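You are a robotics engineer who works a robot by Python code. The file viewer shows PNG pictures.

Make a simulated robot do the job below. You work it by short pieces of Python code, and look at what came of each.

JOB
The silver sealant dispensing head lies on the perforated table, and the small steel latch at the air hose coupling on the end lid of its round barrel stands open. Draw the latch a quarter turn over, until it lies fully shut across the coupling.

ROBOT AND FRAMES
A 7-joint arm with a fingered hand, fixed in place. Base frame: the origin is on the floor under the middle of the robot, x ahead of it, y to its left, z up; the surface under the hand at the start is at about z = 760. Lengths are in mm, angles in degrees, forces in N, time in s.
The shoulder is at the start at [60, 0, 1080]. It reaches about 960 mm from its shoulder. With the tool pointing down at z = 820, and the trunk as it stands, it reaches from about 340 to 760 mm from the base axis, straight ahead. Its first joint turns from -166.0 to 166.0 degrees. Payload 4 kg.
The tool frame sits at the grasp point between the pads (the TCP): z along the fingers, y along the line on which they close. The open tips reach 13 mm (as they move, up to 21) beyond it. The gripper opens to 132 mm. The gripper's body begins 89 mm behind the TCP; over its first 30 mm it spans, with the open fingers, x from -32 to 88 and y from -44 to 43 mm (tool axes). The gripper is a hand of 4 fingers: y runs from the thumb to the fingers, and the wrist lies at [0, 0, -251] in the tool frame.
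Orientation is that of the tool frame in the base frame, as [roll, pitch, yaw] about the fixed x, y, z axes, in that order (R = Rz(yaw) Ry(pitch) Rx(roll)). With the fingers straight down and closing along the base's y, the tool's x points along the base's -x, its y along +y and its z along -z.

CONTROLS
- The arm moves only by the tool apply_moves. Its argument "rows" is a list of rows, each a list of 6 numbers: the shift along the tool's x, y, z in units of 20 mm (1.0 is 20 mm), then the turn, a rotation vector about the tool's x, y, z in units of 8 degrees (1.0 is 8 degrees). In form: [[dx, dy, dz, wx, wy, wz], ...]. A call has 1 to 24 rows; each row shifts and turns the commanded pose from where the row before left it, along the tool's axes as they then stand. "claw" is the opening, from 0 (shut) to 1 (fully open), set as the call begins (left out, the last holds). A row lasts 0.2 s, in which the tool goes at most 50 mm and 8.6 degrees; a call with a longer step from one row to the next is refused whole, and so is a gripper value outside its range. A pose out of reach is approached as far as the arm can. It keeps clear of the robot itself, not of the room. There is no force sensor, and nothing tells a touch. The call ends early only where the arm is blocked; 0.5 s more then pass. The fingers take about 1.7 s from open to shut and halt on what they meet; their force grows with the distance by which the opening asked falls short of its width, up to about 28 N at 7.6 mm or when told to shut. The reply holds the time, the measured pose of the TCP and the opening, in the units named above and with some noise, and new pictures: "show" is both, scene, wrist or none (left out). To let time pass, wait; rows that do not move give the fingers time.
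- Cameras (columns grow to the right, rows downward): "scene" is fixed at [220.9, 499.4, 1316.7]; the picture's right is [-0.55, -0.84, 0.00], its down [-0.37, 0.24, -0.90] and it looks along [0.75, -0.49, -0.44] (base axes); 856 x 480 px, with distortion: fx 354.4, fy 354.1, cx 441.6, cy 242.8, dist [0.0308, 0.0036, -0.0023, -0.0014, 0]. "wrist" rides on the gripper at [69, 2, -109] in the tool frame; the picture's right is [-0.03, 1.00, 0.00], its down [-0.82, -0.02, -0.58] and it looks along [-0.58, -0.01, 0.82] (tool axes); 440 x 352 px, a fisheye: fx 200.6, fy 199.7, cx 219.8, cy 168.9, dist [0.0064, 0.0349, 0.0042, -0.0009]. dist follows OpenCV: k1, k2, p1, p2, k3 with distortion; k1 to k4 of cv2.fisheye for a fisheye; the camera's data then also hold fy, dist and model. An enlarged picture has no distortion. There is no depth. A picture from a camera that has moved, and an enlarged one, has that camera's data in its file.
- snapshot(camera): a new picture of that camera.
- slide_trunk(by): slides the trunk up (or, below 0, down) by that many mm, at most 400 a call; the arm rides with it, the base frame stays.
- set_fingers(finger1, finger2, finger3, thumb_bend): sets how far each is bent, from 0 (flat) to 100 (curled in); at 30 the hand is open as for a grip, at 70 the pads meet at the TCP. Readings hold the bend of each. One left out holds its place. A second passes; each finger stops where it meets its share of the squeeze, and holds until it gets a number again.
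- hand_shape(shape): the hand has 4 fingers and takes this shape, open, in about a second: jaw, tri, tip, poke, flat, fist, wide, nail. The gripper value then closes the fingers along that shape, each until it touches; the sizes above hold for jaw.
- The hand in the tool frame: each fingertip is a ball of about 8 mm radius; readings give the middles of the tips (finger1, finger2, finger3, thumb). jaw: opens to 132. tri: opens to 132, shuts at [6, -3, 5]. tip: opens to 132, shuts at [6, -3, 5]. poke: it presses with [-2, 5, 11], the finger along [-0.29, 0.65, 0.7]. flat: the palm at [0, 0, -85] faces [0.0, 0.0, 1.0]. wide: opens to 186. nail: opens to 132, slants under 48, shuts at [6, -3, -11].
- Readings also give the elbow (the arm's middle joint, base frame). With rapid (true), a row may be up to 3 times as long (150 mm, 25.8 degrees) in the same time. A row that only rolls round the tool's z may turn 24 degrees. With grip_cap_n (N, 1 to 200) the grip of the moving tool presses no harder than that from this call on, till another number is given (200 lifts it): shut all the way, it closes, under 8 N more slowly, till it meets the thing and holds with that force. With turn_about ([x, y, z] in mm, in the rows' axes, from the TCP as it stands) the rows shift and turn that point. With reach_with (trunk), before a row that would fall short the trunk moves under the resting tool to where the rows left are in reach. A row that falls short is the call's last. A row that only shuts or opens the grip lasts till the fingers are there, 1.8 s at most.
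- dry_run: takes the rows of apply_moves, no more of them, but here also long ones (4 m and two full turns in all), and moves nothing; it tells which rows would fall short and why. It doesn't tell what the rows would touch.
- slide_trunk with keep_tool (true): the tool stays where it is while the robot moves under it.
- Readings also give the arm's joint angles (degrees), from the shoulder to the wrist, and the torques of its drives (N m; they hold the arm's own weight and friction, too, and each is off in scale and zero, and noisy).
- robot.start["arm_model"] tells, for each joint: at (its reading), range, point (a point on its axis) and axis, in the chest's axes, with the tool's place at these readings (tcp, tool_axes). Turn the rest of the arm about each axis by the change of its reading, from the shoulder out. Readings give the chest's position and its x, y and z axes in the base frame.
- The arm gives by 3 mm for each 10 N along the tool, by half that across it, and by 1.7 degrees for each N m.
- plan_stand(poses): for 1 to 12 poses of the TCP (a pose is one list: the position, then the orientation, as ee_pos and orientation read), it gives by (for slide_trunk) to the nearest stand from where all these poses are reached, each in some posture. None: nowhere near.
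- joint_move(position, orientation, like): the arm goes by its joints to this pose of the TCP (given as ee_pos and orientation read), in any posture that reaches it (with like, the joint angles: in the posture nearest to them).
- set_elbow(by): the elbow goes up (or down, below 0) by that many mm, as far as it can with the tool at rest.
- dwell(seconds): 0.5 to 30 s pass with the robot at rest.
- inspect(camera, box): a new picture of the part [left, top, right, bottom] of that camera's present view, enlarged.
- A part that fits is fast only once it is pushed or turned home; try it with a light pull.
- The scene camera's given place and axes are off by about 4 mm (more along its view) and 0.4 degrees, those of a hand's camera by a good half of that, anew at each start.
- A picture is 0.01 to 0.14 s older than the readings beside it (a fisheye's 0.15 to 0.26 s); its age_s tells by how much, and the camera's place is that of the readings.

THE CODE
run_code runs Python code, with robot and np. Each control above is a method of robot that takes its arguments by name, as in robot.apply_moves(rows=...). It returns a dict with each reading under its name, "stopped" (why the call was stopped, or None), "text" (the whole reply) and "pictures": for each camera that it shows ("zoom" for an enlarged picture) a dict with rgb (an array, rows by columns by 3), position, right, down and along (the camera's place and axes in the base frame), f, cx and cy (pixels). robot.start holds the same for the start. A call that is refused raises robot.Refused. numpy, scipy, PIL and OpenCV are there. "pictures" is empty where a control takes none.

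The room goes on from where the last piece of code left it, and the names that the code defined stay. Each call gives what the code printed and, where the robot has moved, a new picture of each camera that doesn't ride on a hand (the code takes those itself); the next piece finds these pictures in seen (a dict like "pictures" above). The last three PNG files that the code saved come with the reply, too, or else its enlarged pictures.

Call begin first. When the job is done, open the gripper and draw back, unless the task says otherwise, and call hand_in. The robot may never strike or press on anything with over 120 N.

Request:
begin()

```text
The code runs in /workdir/runs/start0.
clock: 0.0
ee_pos: [527.2, -118.0, 982.2]
orientation: [-180.0, 0.0, 179.9]
finger_gap: 131.9
shape: jaw
bend: [30.0, 30.0, 30.0, 30.0]
fingertips: [[17.4, 74.2, 5.3], [-18.1, 74.4, 5.1], [-18.1, -74.4, 5.2], [17.6, -74.2, 4.9]]
joint angles: [20.5, 25.7, 8.5, 100.5, -4.5, 54.1, -100.2]
joint torques: [-0.2, -16.73, -0.4, -6.01, 0.0, -0.19, 0.08]
elbow: [243.2, -65.0, 1398.2]
trunk travel left (down, up): [-525.0, 65.0]
chest position: [0.6, -0.9, 1080.4]
chest axes: [[1.0, 0.0, -0.0002], [0.0, 1.0, 0.0], [0.0002, 0.0, 1.0]]
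at 0 s; pictures: scene
```

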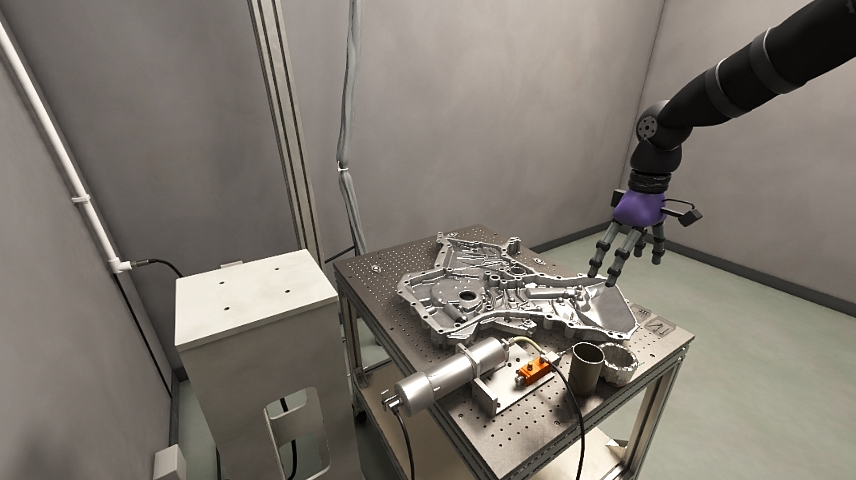

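```python
from PIL import Image
import json
print({k:v for k,v in robot.start.items() if k not in('pictures','text')})
r=robot.inspect(camera='scene',box=[360,360,460,440])
Image.fromarray(r['pictures']['zoom']['rgb']).save('z1.png')
print({k:v for k,v in r['pictures']['zoom'].items() if k!='rgb'})
r=robot.inspect(camera='scene',box=[360,300,620,460])
Image.fromarray(r['pictures']['zoom']['rgb']).save('z2.png')
r=robot.snapshot(camera='wrist')
Image.fromarray(r['pictures']['wrist']['rgb']).save('w.png')
print({k:v for k,v in r['pictures']['wrist'].items() if k!='rgb'})
```

```text
{'stopped': None, 'clock': 0.0, 'ee_pos': [527.2, -118.0, 982.2], 'orientation': [-180.0, 0.0, 179.9], 'finger_gap': 131.9, 'shape': 'jaw', 'bend': [30.0, 30.0, 30.0, 30.0], 'fingertips': [[17.4, 74.2, 5.3], [-18.1, 74.4, 5.1], [-18.1, -74.4, 5.2], [17.6, -74.2, 4.9]], 'joint angles': [20.5, 25.7, 8.5, 100.5, -4.5, 54.1, -100.2], 'joint torques': [-0.2, -16.73, -0.4, -6.01, 0.0, -0.19, 0.08], 'elbow': [243.2, -65.0, 1398.2], 'trunk travel left (down, up)': [-525.0, 65.0], 'chest position': [0.6, -0.9, 1080.4], 'chest axes': [[1.0, 0.0, -0.0002], [0.0, 1.0, 0.0], [0.0002, 0.0, 1.0]], 'arm_model': {'at': [20.48, 25.72, 8.47, 100.53, -4.53, 54.08, -100.18], 'range': [[-164.0, 164.0], [-84.0, 118.0], [-147.0, 147.0], [2.0, 147.0], [-164.0, 164.0], [-115.0, 115.0], [-172.0, 172.0]], 'point': [[59.8, 0.0, -165.4], [59.8, 0.0, 0.2], [104.9, -16.9, 100.1], [243.3, -62.7, 317.1], [348.6, -84.6, 285.4], [527.7, -116.8, 153.6], [527.7, -116.8, 83.6]], 'axis': [[0.0002, 0.0, -1.0], [0.3499, 0.9368, 0.0001], [0.4064, -0.1519, 0.901], [0.2219, 0.973, 0.064], [0.7971, -0.1432, -0.5866], [0.1768, 0.9842, 0.0], [0.0002, 0.0, -1.0]], 'slides': [False, False, False, False, False, False, False], 'tcp': [527.8, -116.8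, -97.7], 'tool_axes': [[-1.0, 0.0001, -0.0002], [0.0001, 1.0, 0.0], [0.0002, 0.0, -1.0]]}}
{'position': array([ 220.9,  499.4, 1316.7]), 'right': array([-0.5493, -0.8356,  0.    ]), 'down': array([-0.3666,  0.241 , -0.8986]), 'along': array([ 0.7509, -0.4937, -0.4387]), 'f': 2140.4, 'cx': 617.5, 'cy': -706.2, 'age_s': 0.11}
{'position': array([ 460.1, -115.4, 1090.2]), 'right': array([2.500e-02, 9.997e-01, 6.000e-04]), 'down': array([ 0.8167, -0.0208,  0.5768]), 'along': array([ 0.5767, -0.0138, -0.8169]), 'f': 200.6, 'cx': 219.8, 'cy': 168.9, 'fy': 199.7, 'dist': array([ 0.0064,  0.0349,  0.0042, -0.0009]), 'model': 'fisheye', 'age_s': 0.202}
at 0 s; pictures: z1.png, z2.png, w.png
```

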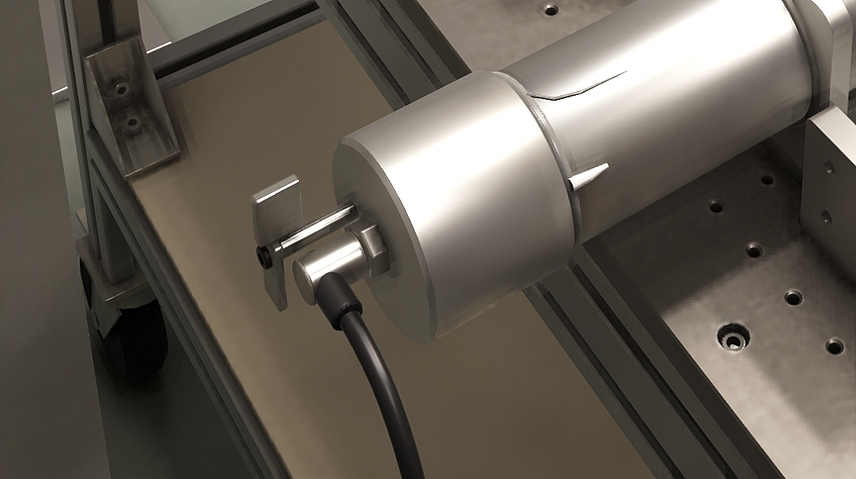

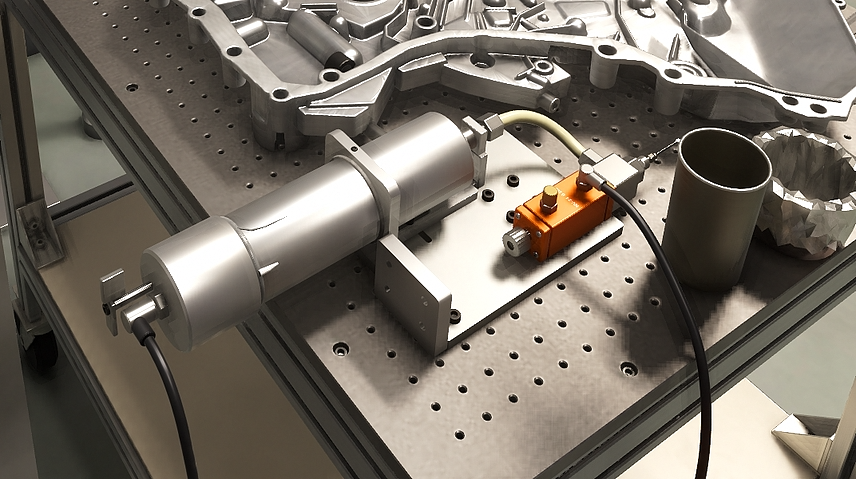

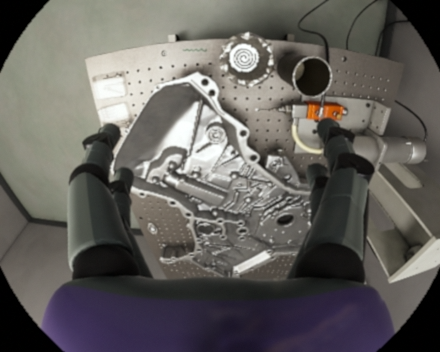

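```python
import cv2
from scipy.spatial.transform import Rotation as Rot
def RR(o): return Rot.from_euler('xyz',o,degrees=True).as_matrix()
def save(p,name,s=1):
    im=Image.fromarray(p['rgb'])
    if s!=1: im=im.resize((int(im.width*s),int(im.height*s)),Image.LANCZOS)
    im.save(name)
def ray(p,u,v):
    if p.get('model')=='fisheye':
        K=np.array([[p['f'],0,p['cx']],[0,p['fy'],p['cy']],[0,0,1]])
        x,y=cv2.fisheye.undistortPoints(np.array([[[u,v]]],float),K,np.array(p['dist'],float))[0,0]
    elif 'dist' in p:
        K=np.array([[p['f'],0,p['cx']],[0,p['fy'],p['cy']],[0,0,1]])
        x,y=cv2.undistortPoints(np.array([[[u,v]]],float),K,np.array(p['dist'],float))[0,0]
    else:
        x,y=(u-p['cx'])/p['f'],(v-p['cy'])/p['f']
    d=np.array(p['along'])+x*np.array(p['right'])+y*np.array(p['down'])
    return np.array(p['position'],float),d/np.linalg.norm(d)
def proj(p,X):
    X=np.atleast_2d(X)-p['position']
    c=np.stack([X@p['right'],X@p['down'],X@p['along']],1)
    if p.get('model')=='fisheye':
        K=np.array([[p['f'],0,p['cx']],[0,p['fy'],p['cy']],[0,0,1]])
        return cv2.fisheye.projectPoints(c[None],np.zeros(3),np.zeros(3),K,np.array(p['dist'],float))[0][0]
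    if 'dist' in p:
        K=np.array([[p['f'],0,p['cx']],[0,p['fy'],p['cy']],[0,0,1]])
        return cv2.projectPoints(c,np.zeros(3),np.zeros(3),K,np.array(p['dist'],float))[0][:,0]
    return np.stack([p['f']*c[:,0]/c[:,2]+p['cx'],p['f']*c[:,1]/c[:,2]+p['cy']],1)
def tri(rays):
    A=np.zeros((3,3));b=np.zeros(3)
    for o,d in rays:
        M=np.eye(3)-np.outer(d,d);A+=M;b+=M@o
    X=np.linalg.solve(A,b)
    return X,[round(float(np.linalg.norm(np.cross(X-o,d))),2) for o,d in rays]
def atz(r,z): o,d=r; return o+d*(z-o[2])/d[2]
np.set_printoptions(precision=2,suppress=True)
r=robot.inspect(camera='scene',box=[372,380,420,420]); S0=r['pictures']['zoom']; save(S0,'z1.png')
print({k:v for k,v in S0.items() if k!='rgb'}, S0['rgb'].shape)
print(r.keys())
r=robot.snapshot(camera='scene'); SC0=r['pictures']['scene']
print(r.keys())
for z in (780,800,820,840): print(atz(ray(SC0,387,402),z))
```

```text
{'position': array([ 220.9,  499.4, 1316.7]), 'right': array([-0.55, -0.84,  0.  ]), 'down': array([-0.37,  0.24, -0.9 ]), 'along': array([ 0.75, -0.49, -0.44]), 'f': 4272.2, 'cx': 973.5, 'cy': -1649.5, 'age_s': 0.11} (479, 856, 3)
dict_keys(['stopped', 'text', '12.05 times; it has an f, cx and cy of its own', 'pictures'])
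dict_keys(['stopped', 'text', 'taken', 'pictures'])
[648.98 334.73 780.  ]
[633.03 340.86 800.  ]
[617.08 347.   820.  ]
[601.13 353.14 840.  ]
at 0 s; pictures: z1.png
```

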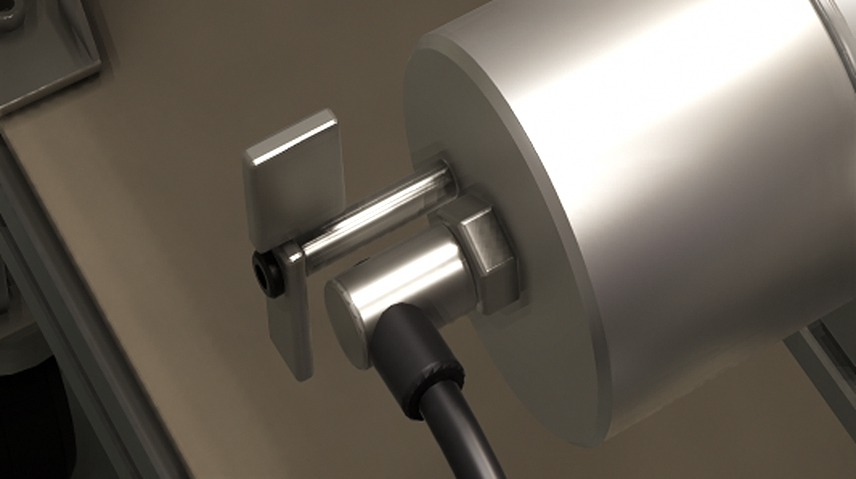

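```python
state={}
def upd(r):
    state['p']=np.array(r['ee_pos'],float); state['R']=RR(r['orientation']); state['r']=r
    return r
upd(robot.start)
def rows_to(p,R,p0=None,R0=None,step=30.,ang=6.):
    p0=state['p'] if p0 is None else p0; R0=state['R'] if R0 is None else R0
    p=np.array(p,float)
    rv=Rot.from_matrix(R0.T@R).as_rotvec()
    n=int(max(1,np.ceil(np.linalg.norm(p-p0)/step),np.ceil(np.degrees(np.linalg.norm(rv))/ang)))
    rows=[];Rc=R0.copy()
    for i in range(n):
        d=Rc.T@((p-p0)/n)
        rows.append(list(d/20)+list(np.degrees(rv/n)/8))
        Rc=Rc@Rot.from_rotvec(rv/n).as_matrix()
    return [[float(x) for x in r] for r in rows]
def brief(r):
    print({k:r.get(k) for k in ('stopped','clock','ee_pos','orientation','finger_gap','joint angles','joint torques','elbow')})
def go(p,R=None,step=30.,ang=6.,quiet=False,**kw):
    R=state['R'] if R is None else R
    rows=rows_to(p,R,step=step,ang=ang)
    for i in range(0,len(rows),24):
        r=robot.apply_moves(rows=rows[i:i+24],**kw); upd(r)
        if r['stopped']: print(r['text']); break
    if not quiet: brief(r)
    return r
def wr(name=None,s=2):
    p=robot.snapshot(camera='wrist')['pictures']['wrist']
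    if name: save(p,name,s)
    return p
def zoom(cam,box,name=None):
    p=robot.inspect(camera=cam,box=[int(round(b)) for b in box])['pictures']['zoom']
    if name: save(p,name)
    return p
W0=wr()
Rd=RR([180,0,180])
r=go([500,300,1010],Rd)
print(r['text'])
robot.dwell(seconds=0.5)
W1=wr('w.png')
```

```text
{'stopped': None, 'clock': 3.3, 'ee_pos': [498.2, 305.0, 1010.3], 'orientation': [-179.9, -0.1, 179.9], 'finger_gap': 131.9, 'joint angles': [-23.2, 31.9, 17.1, 86.0, -10.0, 63.7, -47.6], 'joint torques': [-0.33, -19.18, 1.12, -5.82, 0.12, -0.27, 0.01], 'elbow': [263.0, 96.4, 1375.3]}
clock: 3.3
ee_pos: [498.2, 305.0, 1010.3]
orientation: [-179.9, -0.1, 179.9]
finger_gap: 131.9
shape: jaw
bend: [30.0, 30.0, 30.0, 30.0]
fingertips: [[17.4, 74.2, 5.3], [-18.1, 74.4, 5.1], [-18.1, -74.4, 5.2], [17.6, -74.2, 4.9]]
joint angles: [-23.2, 31.9, 17.1, 86.0, -10.0, 63.7, -47.6]
joint torques: [-0.33, -19.18, 1.12, -5.82, 0.12, -0.27, 0.01]
elbow: [263.0, 96.4, 1375.3]
joints allow a turn about the tool's z of: [270.0, -160.0]
trunk travel left (down, up): [-525.0, 65.0]
chest position: [0.6, -1.0, 1080.4]
chest axes: [[1.0, 0.0, -0.0002], [0.0, 1.0, 0.0001], [0.0002, -0.0001, 1.0]]
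at 4 s; pictures: scene, w.png
```

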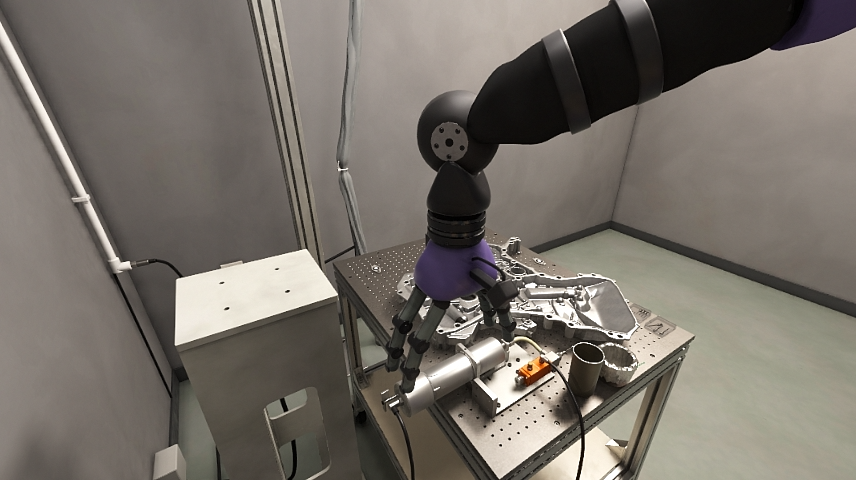

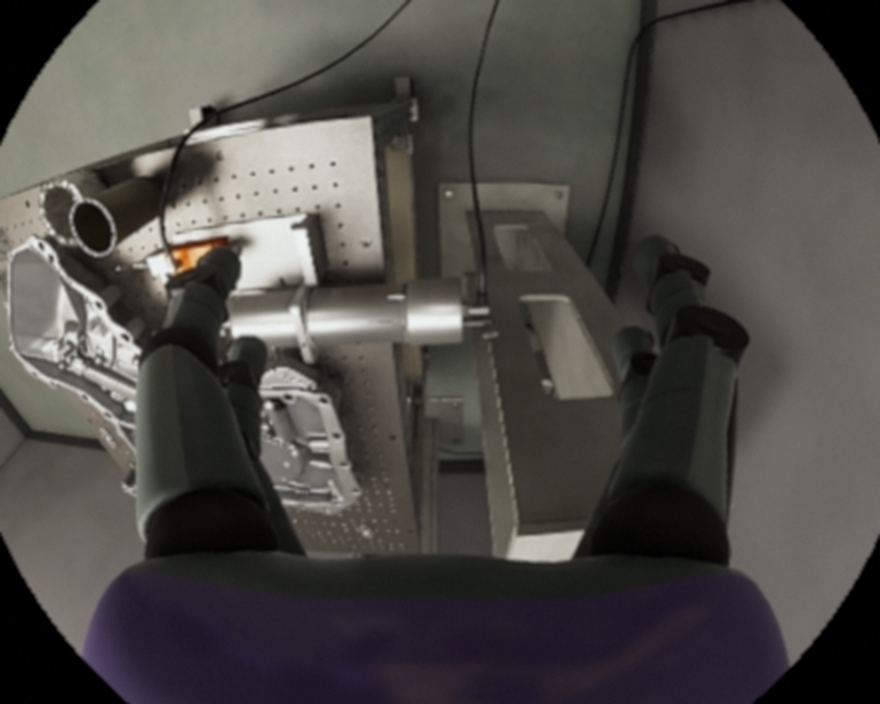

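```python
r=upd(robot.dwell(seconds=0.5)); brief(r)
Z1=zoom('wrist',[200,130,270,186],'z1.png')
print({k:v for k,v in Z1.items() if k!='rgb'}, Z1['rgb'].shape)
print(tri([ray(S0,266,272),ray(W1,245,160)]))
print('cab',tri([ray(SC0,338,297),ray(W1,259,268)]))
```

```text
{'stopped': None, 'clock': 4.3, 'ee_pos': [498.3, 304.9, 1010.3], 'orientation': [-180.0, 0.0, 179.9], 'finger_gap': 131.9, 'joint angles': [-23.1, 31.8, 17.1, 86.2, -10.0, 63.5, -47.7], 'joint torques': [0.12, -18.62, 0.23, -6.42, 0.03, -0.19, 0.04], 'elbow': [263.0, 96.4, 1375.3]}
{'position': array([ 429.9,  306.6, 1119.6]), 'right': array([ 0.03,  1.  , -0.  ]), 'down': array([ 0.82, -0.02,  0.58]), 'along': array([ 0.58, -0.02, -0.82]), 'f': 1224.7, 'cx': 122.8, 'cy': 289.6, 'age_s': 0.19} (440, 440, 3)
(array([634.82, 348.54, 801.66]), [0.2, 0.2])
cab (array([752.52, 366.16, 960.45]), [1.75, 1.75])
at 4 s; pictures: scene, z1.png
```

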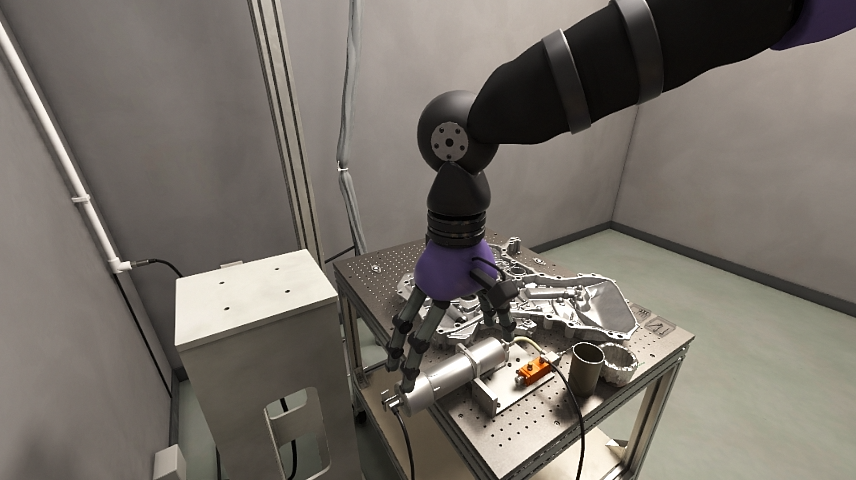

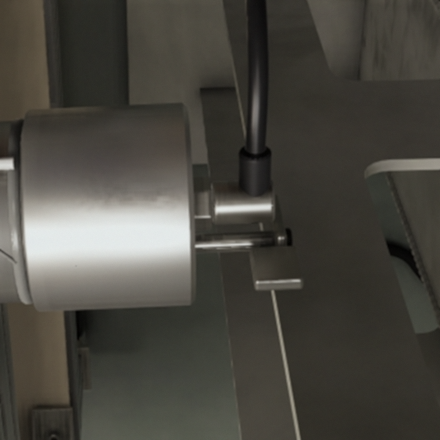

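```python
r=upd(robot.hand_shape(shape='poke')); print(r['text'])
r=upd(robot.dwell(seconds=0.5)); print(r['fingertips'],r['bend'])
W2=wr('w.png')
zoom('scene',[340,220,580,420],'z1.png');
```

```text
clock: 5.9
ee_pos: [498.3, 304.9, 1010.3]
orientation: [-180.0, 0.0, 179.9]
finger_gap: 0.4
shape: poke
bend: [80.0, 80.0, 80.0, 31.0]
fingertips: [[17.7, 9.6, -30.1], [-17.7, 9.9, -31.6], [-18.4, -10.1, -31.1], [0.1, 4.8, 4.7]]
joint angles: [-23.1, 31.8, 17.1, 86.2, -10.0, 63.5, -47.7]
joint torques: [-0.21, -18.68, 0.63, -6.4, 0.04, -0.22, 0.06]
elbow: [263.0, 96.4, 1375.3]
trunk travel left (down, up): [-525.0, 65.0]
chest position: [0.6, -0.8, 1080.4]
chest axes: [[1.0, 0.0, -0.0002], [0.0, 1.0, -0.0001], [0.0002, 0.0001, 1.0]]
[[18.3, 10.1, -32.6], [-17.4, 10.5, -33.3], [-18.4, -11.1, -32.6], [-0.1, 0.2, 5.2]] [80.0, 81.0, 81.0, 31.0]
at 6 s; pictures: scene, w.png, z1.png
```

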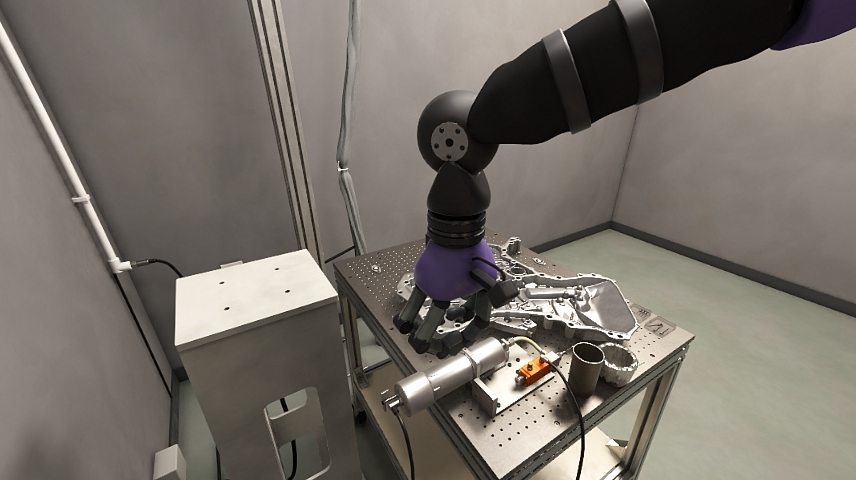

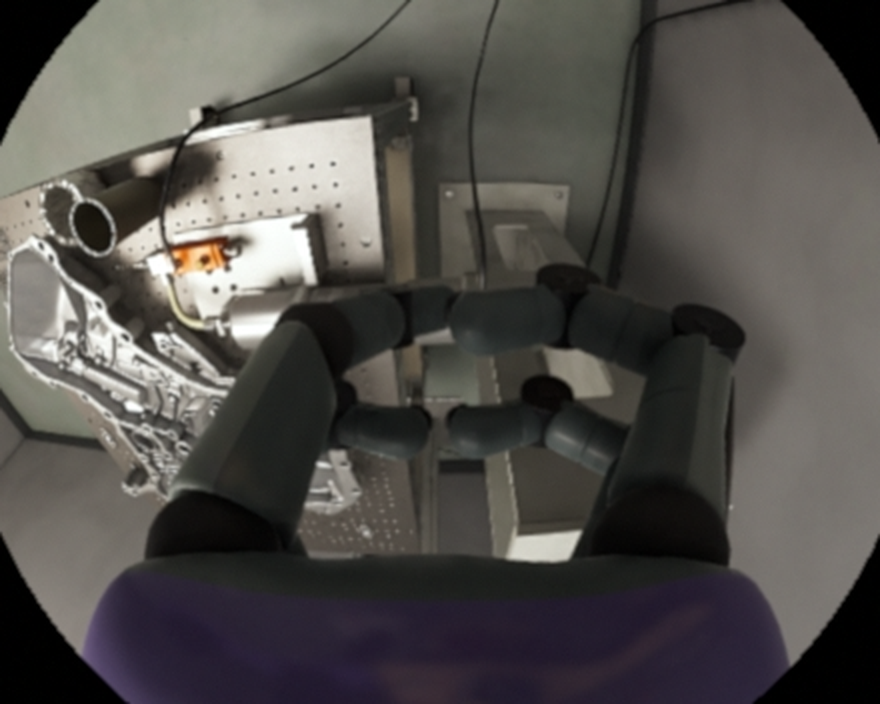

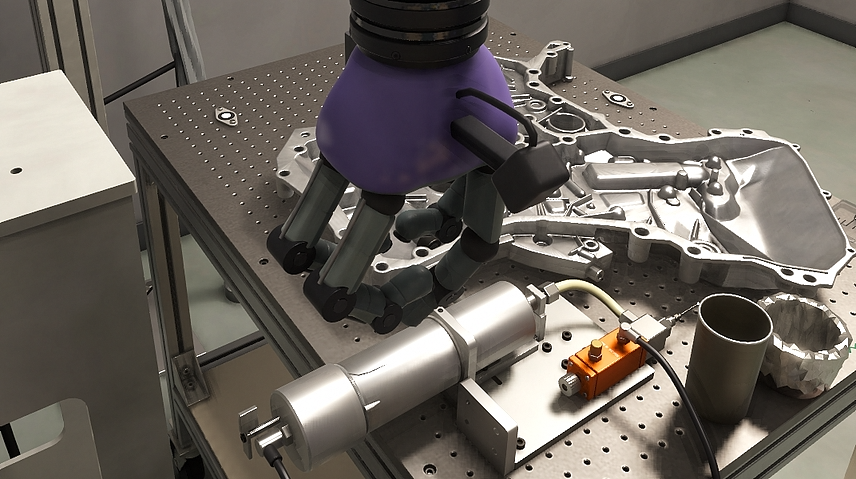

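```python
for uv in [(237,106),(272,106)]: print(atz(ray(W1,*uv),10))
for uv in [(338,297),(175,347),(305,250),(176,280)]: print(atz(ray(SC0,*uv),960))
upd(robot.hand_shape(shape='jaw'))
R90=RR([180,0,90])
Rv=Rot.from_rotvec(np.radians([0,-10,0])).as_matrix()@R90
print(Rv)
rows=rows_to([560,380,980],Rv); print(len(rows))
print(robot.dry_run(rows=rows)['text'])
r=go([560,380,980],Rv)
r=go([600,390,890],Rv,step=20)
upd(robot.dwell(seconds=0.5))
W3=wr('w.png')
P=np.array([635,345,802.])
c=proj(W3,P)[0]; print(c)
Z3=zoom('wrist',[c[0]-35,c[1]-35,c[0]+35,c[1]+35]); save(Z3,'z1.png',2)
```

```text
[775.36 394.55  10.  ]
[773.47 599.14  10.  ]
[750.28 367.13 960.  ]
[756.24 596.78 960.  ]
[965.08 367.83 960.  ]
[968.6  596.54 960.  ]
[[ 0.    0.98  0.17]
 [ 1.   -0.   -0.  ]
 [ 0.    0.17 -0.98]]
16
every row is in reach
fingertips at the last pose, as now bent (base frame): [[633.0, 396.0, 986.0], [634.0, 360.0, 987.0], [490.0, 359.0, 961.0], [491.0, 394.0, 961.0]]
{'stopped': None, 'clock': 10.9, 'ee_pos': [562.0, 378.1, 979.0], 'orientation': [169.9, 0.0, 90.1], 'finger_gap': 131.4, 'joint angles': [-43.3, 42.3, -6.4, 72.0, -2.4, 58.0, 39.9], 'joint torques': [-0.64, -22.39, -1.88, -6.44, -0.09, -0.48, 0.05], 'elbow': [265.8, 185.3, 1329.9]}
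{'stopped': None, 'clock': 12.3, 'ee_pos': [598.7, 389.2, 888.6], 'orientation': [169.9, 0.1, 90.2], 'finger_gap': 131.4, 'joint angles': [-41.1, 54.4, -5.8, 64.8, -2.0, 53.0, 38.9], 'joint torques': [-0.42, -24.44, -1.58, -6.32, -0.09, -0.55, 0.08], 'elbow': [306.1, 208.0, 1266.3]}
[237.69 147.73]
at 13 s; pictures: scene, w.png, z1.png
```

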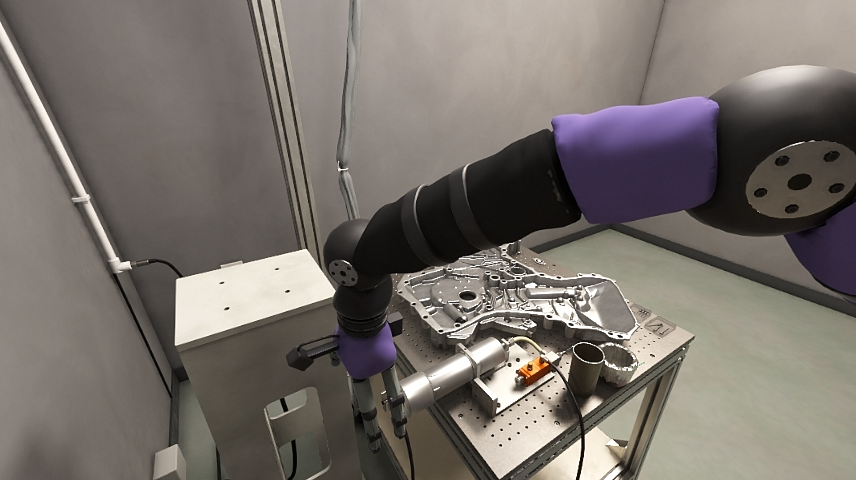

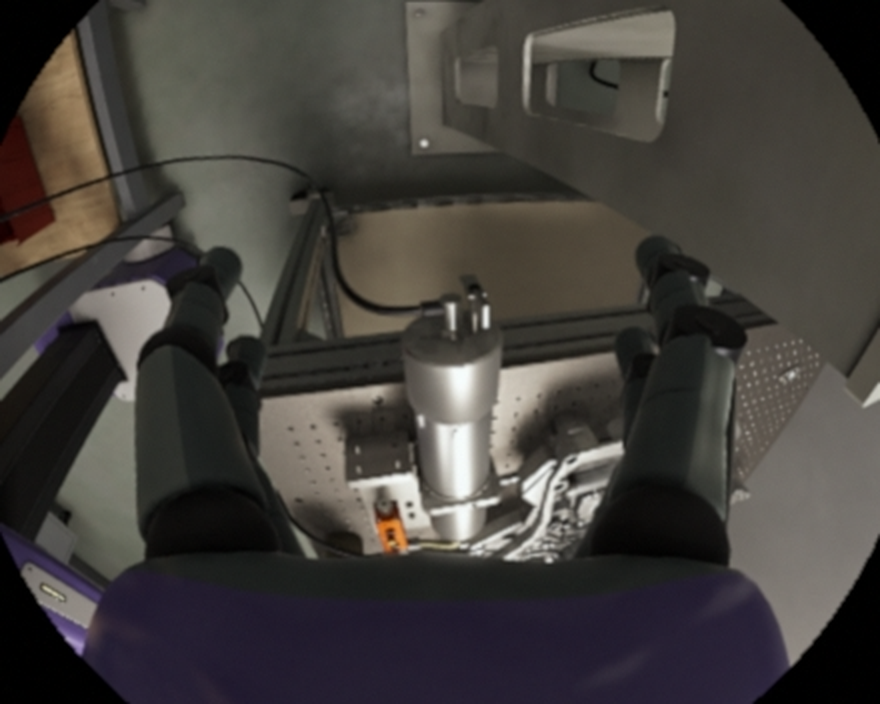

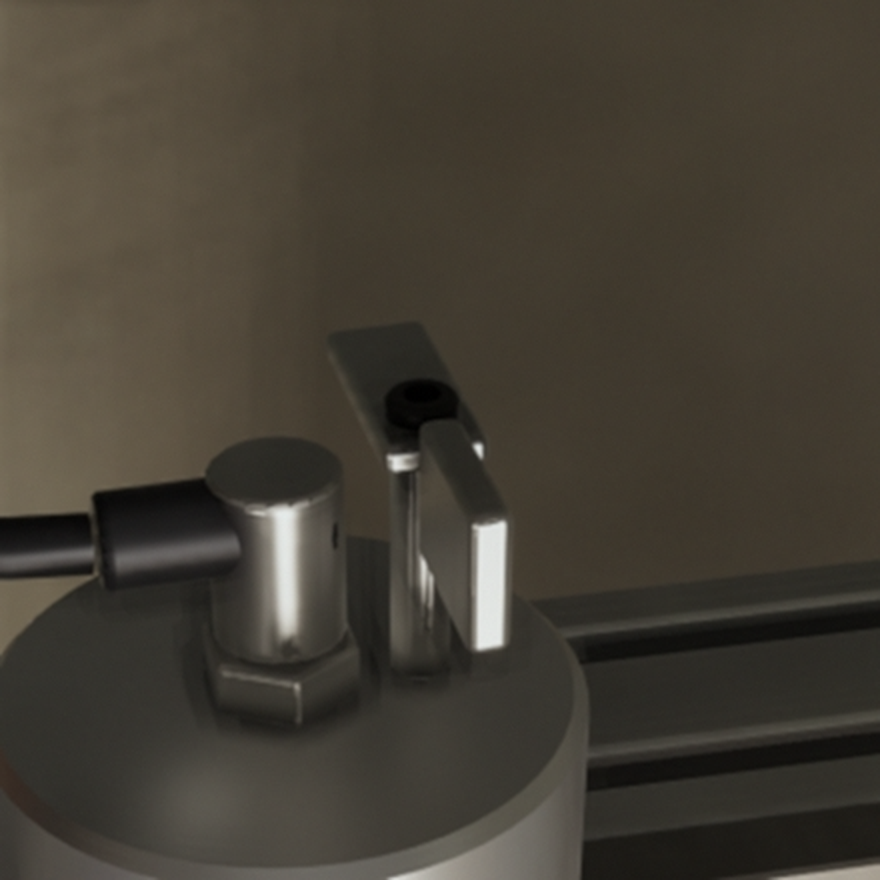

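```python
Rv2=Rot.from_rotvec(np.radians([0,-15,0])).as_matrix()@R90
r=go([615,430,880],Rv2,step=20,quiet=True)
r=go([620,430,805],Rv2,step=20)
upd(robot.dwell(seconds=0.5))
W4=wr('w.png')
c=proj(W4,P)[0]; print(c)
Z4=zoom('wrist',[c[0]-35,c[1]-35,c[0]+35,c[1]+35]); save(Z4,'z1.png',2)
```

```text
{'stopped': None, 'clock': 15.0, 'ee_pos': [620.4, 428.9, 803.6], 'orientation': [165.2, 0.3, 90.2], 'finger_gap': 131.4, 'joint angles': [-44.5, 67.3, -8.1, 54.6, -3.6, 47.4, 44.1], 'joint torques': [-0.01, -26.32, -1.53, -6.07, -0.07, -0.6, 0.04], 'elbow': [317.4, 243.0, 1184.9]}
[236.47 230.89]
at 15 s; pictures: scene, w.png, z1.png
```

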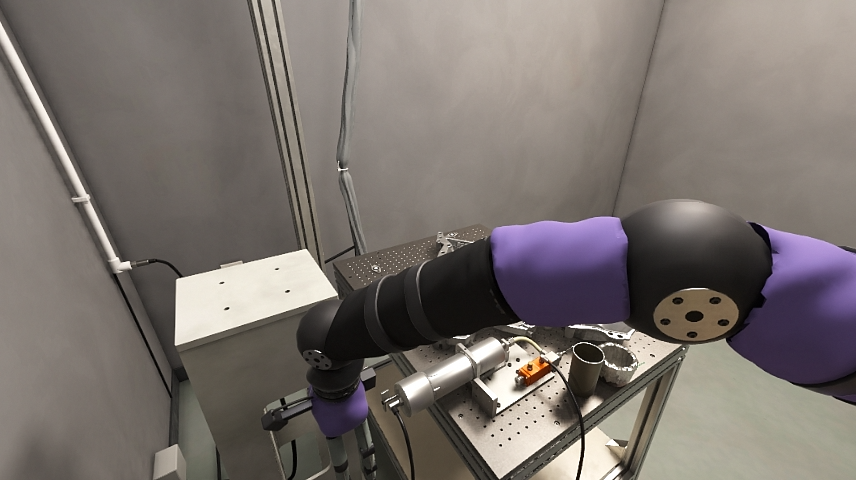

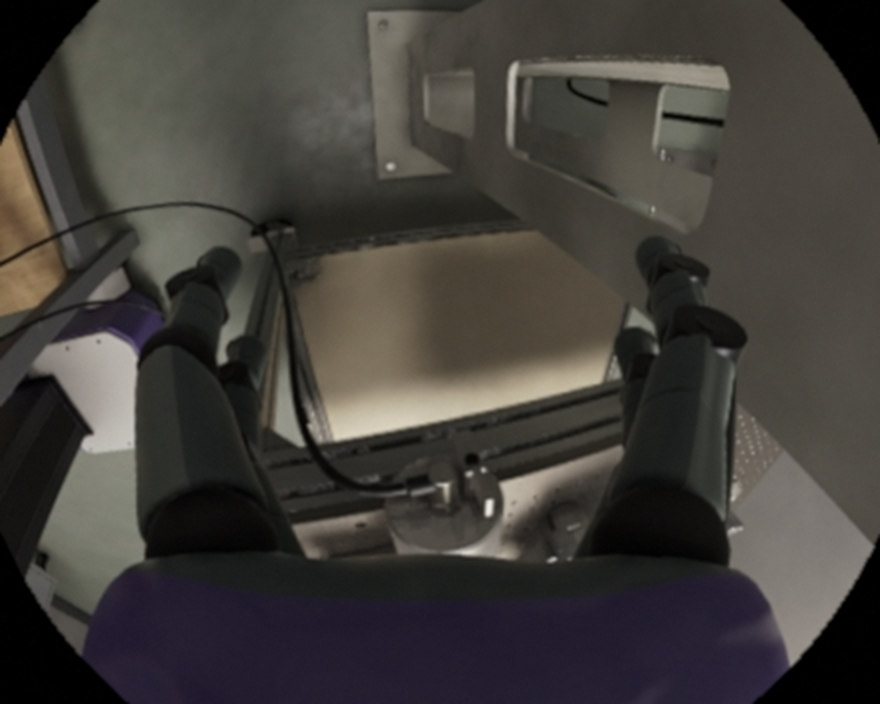

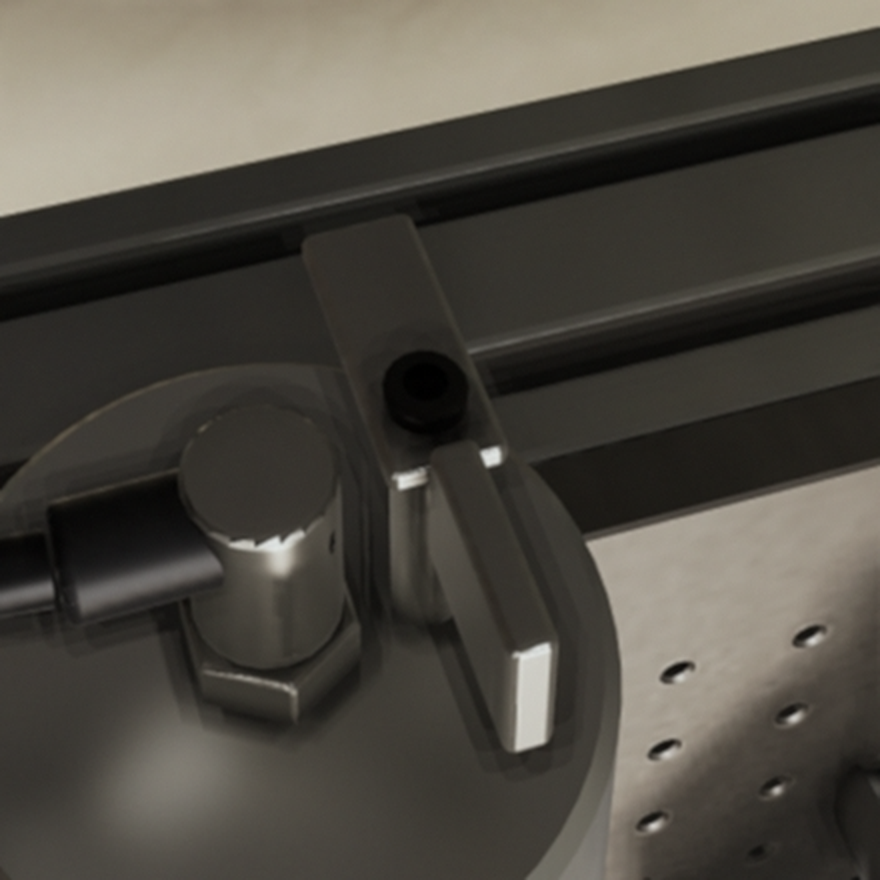

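```python
def h(u,v): return ((u+0.5)/2-0.5,(v+0.5)/2-0.5)
F={
'screw':[(S0,(261,273)),(Z1,(292,237)),(Z3,h(421,393)),(Z4,h(425,381))],
'tab_out':[(S0,(248,157)),(Z1,(302,285)),(Z3,h(490,521)),(Z4,h(532,648))],
'tab_in':[(S0,(333,113)),(Z1,(255,286)),(Z3,h(490,651)),(Z4,h(530,750))],
'coup':[(S0,(346,324)),(Z1,(275,202)),(Z3,h(274,471)),(Z4,h(257,471))],
'bl1':[(S0,(299,382)),(Z3,h(327,334)),(Z4,h(300,238))],
'bl2':[(S0,(269,339)),(Z3,h(420,321)),(Z4,h(408,212))],
'postbase':[(S0,(448,175)),(Z1,(196,242)),(Z3,h(420,660)),(Z4,h(425,595))],
}
G={}
for k,v in F.items():
    X,e=tri([ray(p,*uv) for p,uv in v]); G[k]=X
    Xw,ew=tri([ray(p,*uv) for p,uv in v[1:]])
    print(k,X,e,'| wrist only',Xw,ew)
```

```text
screw [633.51 351.62 804.42] [1.86, 1.14, 0.87, 0.04] | wrist only [633.51 352.67 805.16] [0.25, 0.25, 0.27]
tab_out [633.56 351.85 828.42] [2.1, 1.72, 0.87, 0.16] | wrist only [633.66 352.96 829.27] [0.92, 0.39, 0.62]
tab_in [634.05 338.38 828.32] [1.97, 1.39, 0.96, 0.28] | wrist only [634.17 339.45 829.14] [0.6, 0.46, 0.48]
coup [619.55 345.49 804.88] [2.33, 1.95, 0.66, 0.26] | wrist only [619.7  346.81 806.  ] [0.82, 0.16, 0.67]
bl1 [629.12 347.93 783.92] [0.61, 1.06, 0.53] | wrist only [628.51 350.45 786.67] [0.26, 0.26]
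bl2 [638.83 348.18 783.59] [0.67, 1.05, 0.76] | wrist only [638.06 350.97 786.88] [0.09, 0.09]
postbase [634.21 321.94 804.68] [2.19, 1.53, 0.76, 0.06] | wrist only [634.22 323.3  805.62] [0.24, 0.09, 0.29]
at 15 s; pictures: none, as the robot has not moved
```

```python
Rp=Rot.from_rotvec(np.radians([-8,0,0])).as_matrix()@Rot.from_rotvec(np.radians([0,-8,0])).as_matrix()@R90
print(Rp, Rp@np.array([-0.29,0.65,0.7]))
r=go([615,425,900],Rv2,step=20,quiet=True)
r=go([615,380,910],Rp,step=20)
upd(robot.hand_shape(shape='poke'))
r=upd(robot.dwell(seconds=1)); print(r['fingertips'],r['bend'])
r=upd(robot.set_fingers(finger1=100,finger2=100,finger3=100))
r=upd(robot.dwell(seconds=1)); print(r['fingertips'],r['bend'])
W5=wr('w.png')
zoom('scene',[320,330,470,450],'z1.png');
```

```text
[[ 0.    0.99  0.14]
 [ 0.99  0.02 -0.14]
 [-0.14  0.14 -0.98]] [ 0.74 -0.37 -0.56]
{'stopped': None, 'clock': 17.8, 'ee_pos': [614.4, 379.8, 910.4], 'orientation': [171.7, 7.9, 90.2], 'finger_gap': 131.4, 'joint angles': [-41.8, 60.3, -8.2, 49.2, -4.4, 68.9, 38.7], 'joint torques': [-0.38, -24.73, -1.98, -6.79, -0.19, -0.22, 0.12], 'elbow': [316.5, 223.4, 1231.0]}
[[17.8, 11.1, -32.7], [-18.3, 11.4, -33.1], [-18.4, -11.0, -32.7], [0.3, 0.5, 4.4]] [81.0, 81.0, 80.0, 31.0]
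[[18.4, -10.1, -32.1], [-18.2, 6.7, -23.6], [-17.9, -7.1, -22.8], [0.2, -4.8, 6.7]] [90.0, 79.0, 79.0, 30.0]
at 23 s; pictures: scene, w.png, z1.png
```

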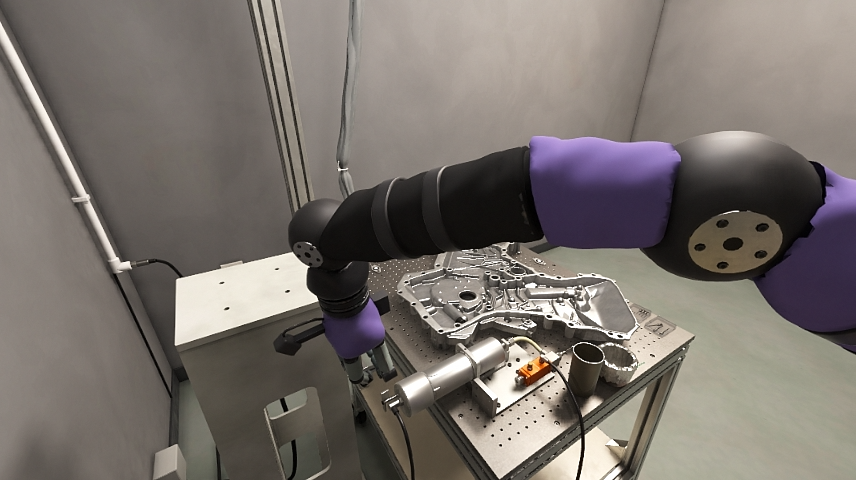

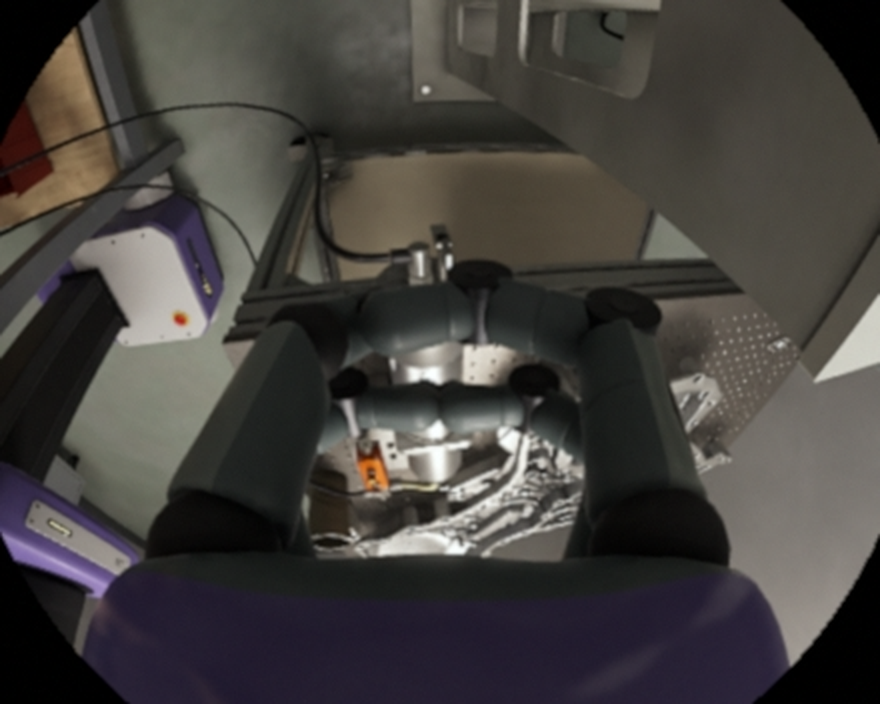

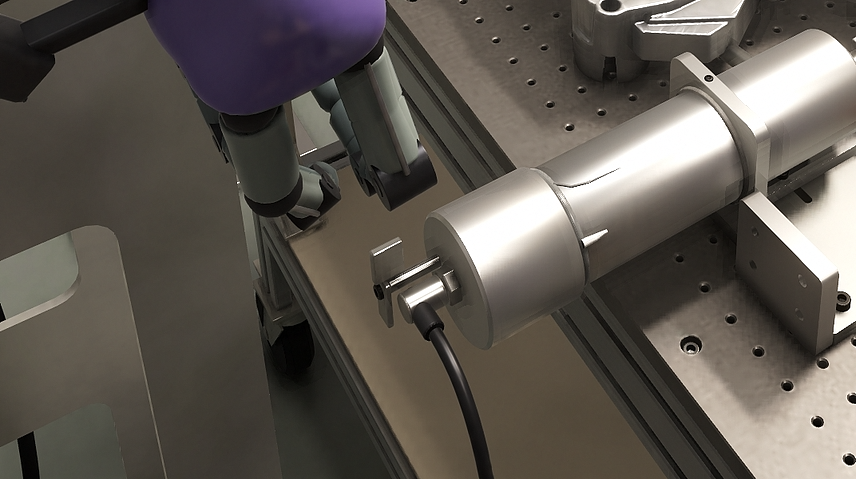

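```python
upd(robot.hand_shape(shape='poke'))
r=upd(robot.dwell(seconds=1)); print(r['fingertips'],r['bend'])
r=upd(robot.set_fingers(finger1=52))
r=upd(robot.dwell(seconds=1)); print(r['fingertips'],r['bend'])
W5=wr('w.png')
zoom('scene',[320,330,470,450],'z1.png');
```

```text
[[18.3, 11.0, -33.0], [-18.8, 10.6, -33.7], [-17.4, -10.8, -32.8], [-0.2, 0.0, 6.1]] [81.0, 81.0, 81.0, 31.0]
[[17.6, 22.3, -3.5], [-18.8, 10.6, -33.7], [-17.4, -10.8, -32.8], [-0.2, 0.0, 6.1]] [64.0, 81.0, 81.0, 31.0]
at 27 s; pictures: scene, w.png, z1.png
```

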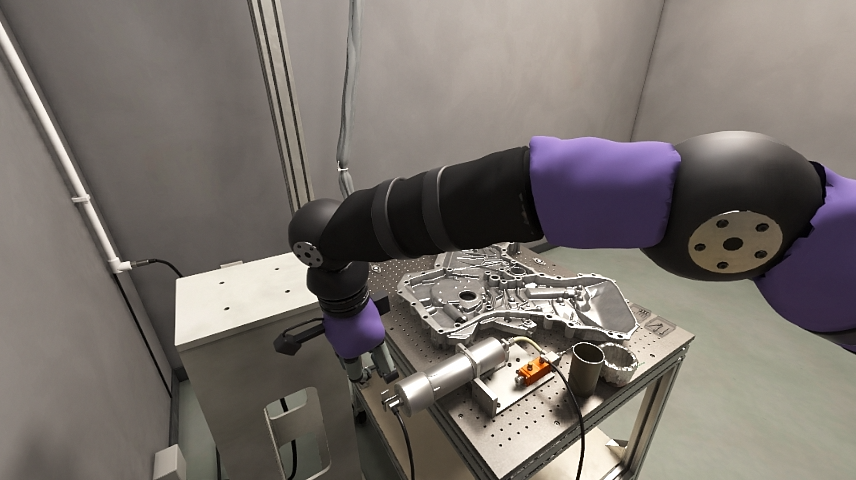

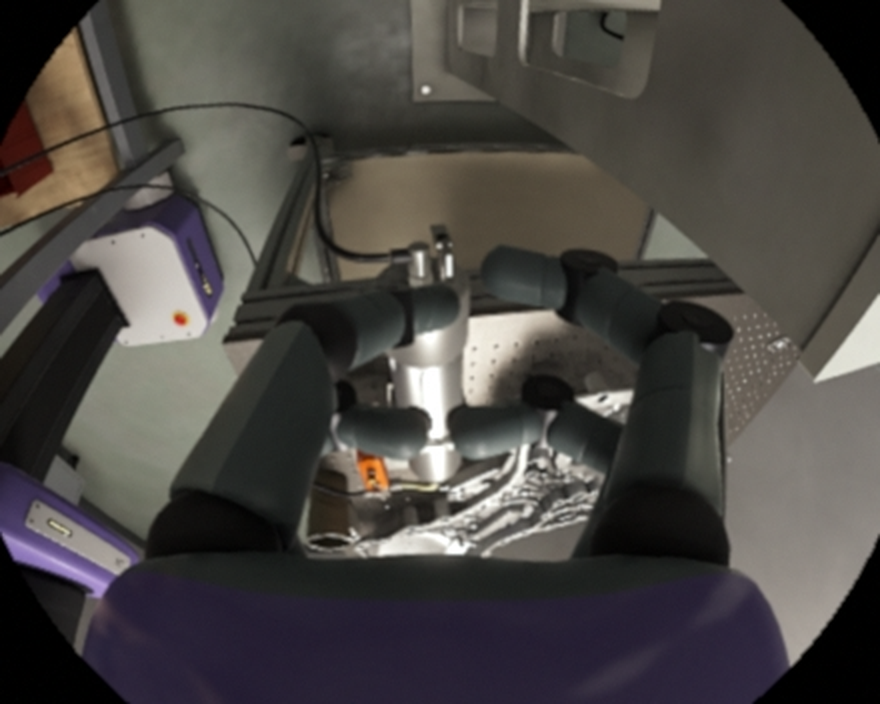

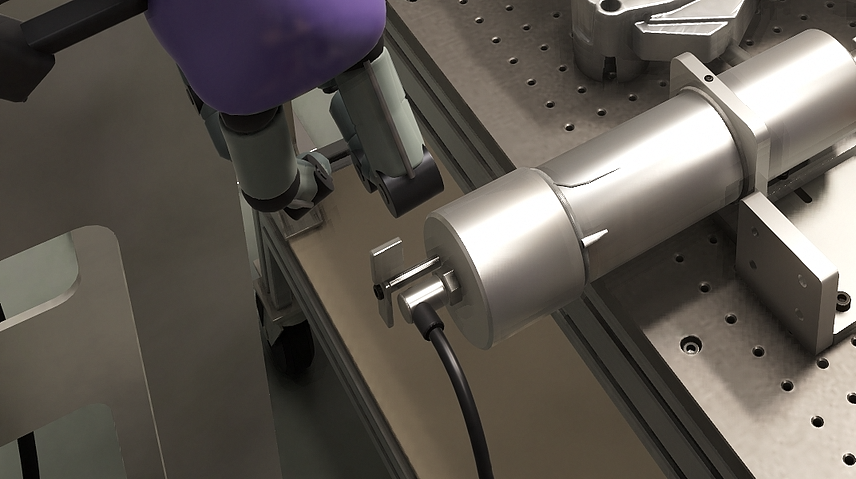

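```python
r=upd(robot.set_fingers(finger1=45))
r=upd(robot.dwell(seconds=1)); print(r['fingertips'],r['bend'])
W5=wr('w.png')
def totool(X): return state['R'].T@(X-state['p'])
def attoolx(p,u,v,x):
    o,d=ray(p,u,v); o=totool(o); d=state['R'].T@d
    return o+d*(x-o[0])/d[0]
print('f2 DIP',attoolx(W5,274,196,-9))
print('thumb tip',attoolx(W5,218,153,0))
print(proj(W5,state['p']+state['R']@np.array(r['fingertips'][3])))
Z5=zoom('wrist',[140,100,320,280]); save(Z5,'z2.png',2)
zoom('scene',[320,330,470,450],'z1.png');
```

```text
[[18.3, 48.5, 4.5], [-18.8, 10.6, -33.7], [-17.4, -10.8, -32.8], [-0.2, 0.0, 6.1]] [45.0, 81.0, 81.0, 31.0]
f2 DIP [ -9.    33.67 -25.62]
thumb tip [0.   0.8  9.66]
[[216.77 155.92]]
at 29 s; pictures: scene, w.png, z2.png, z1.png
```

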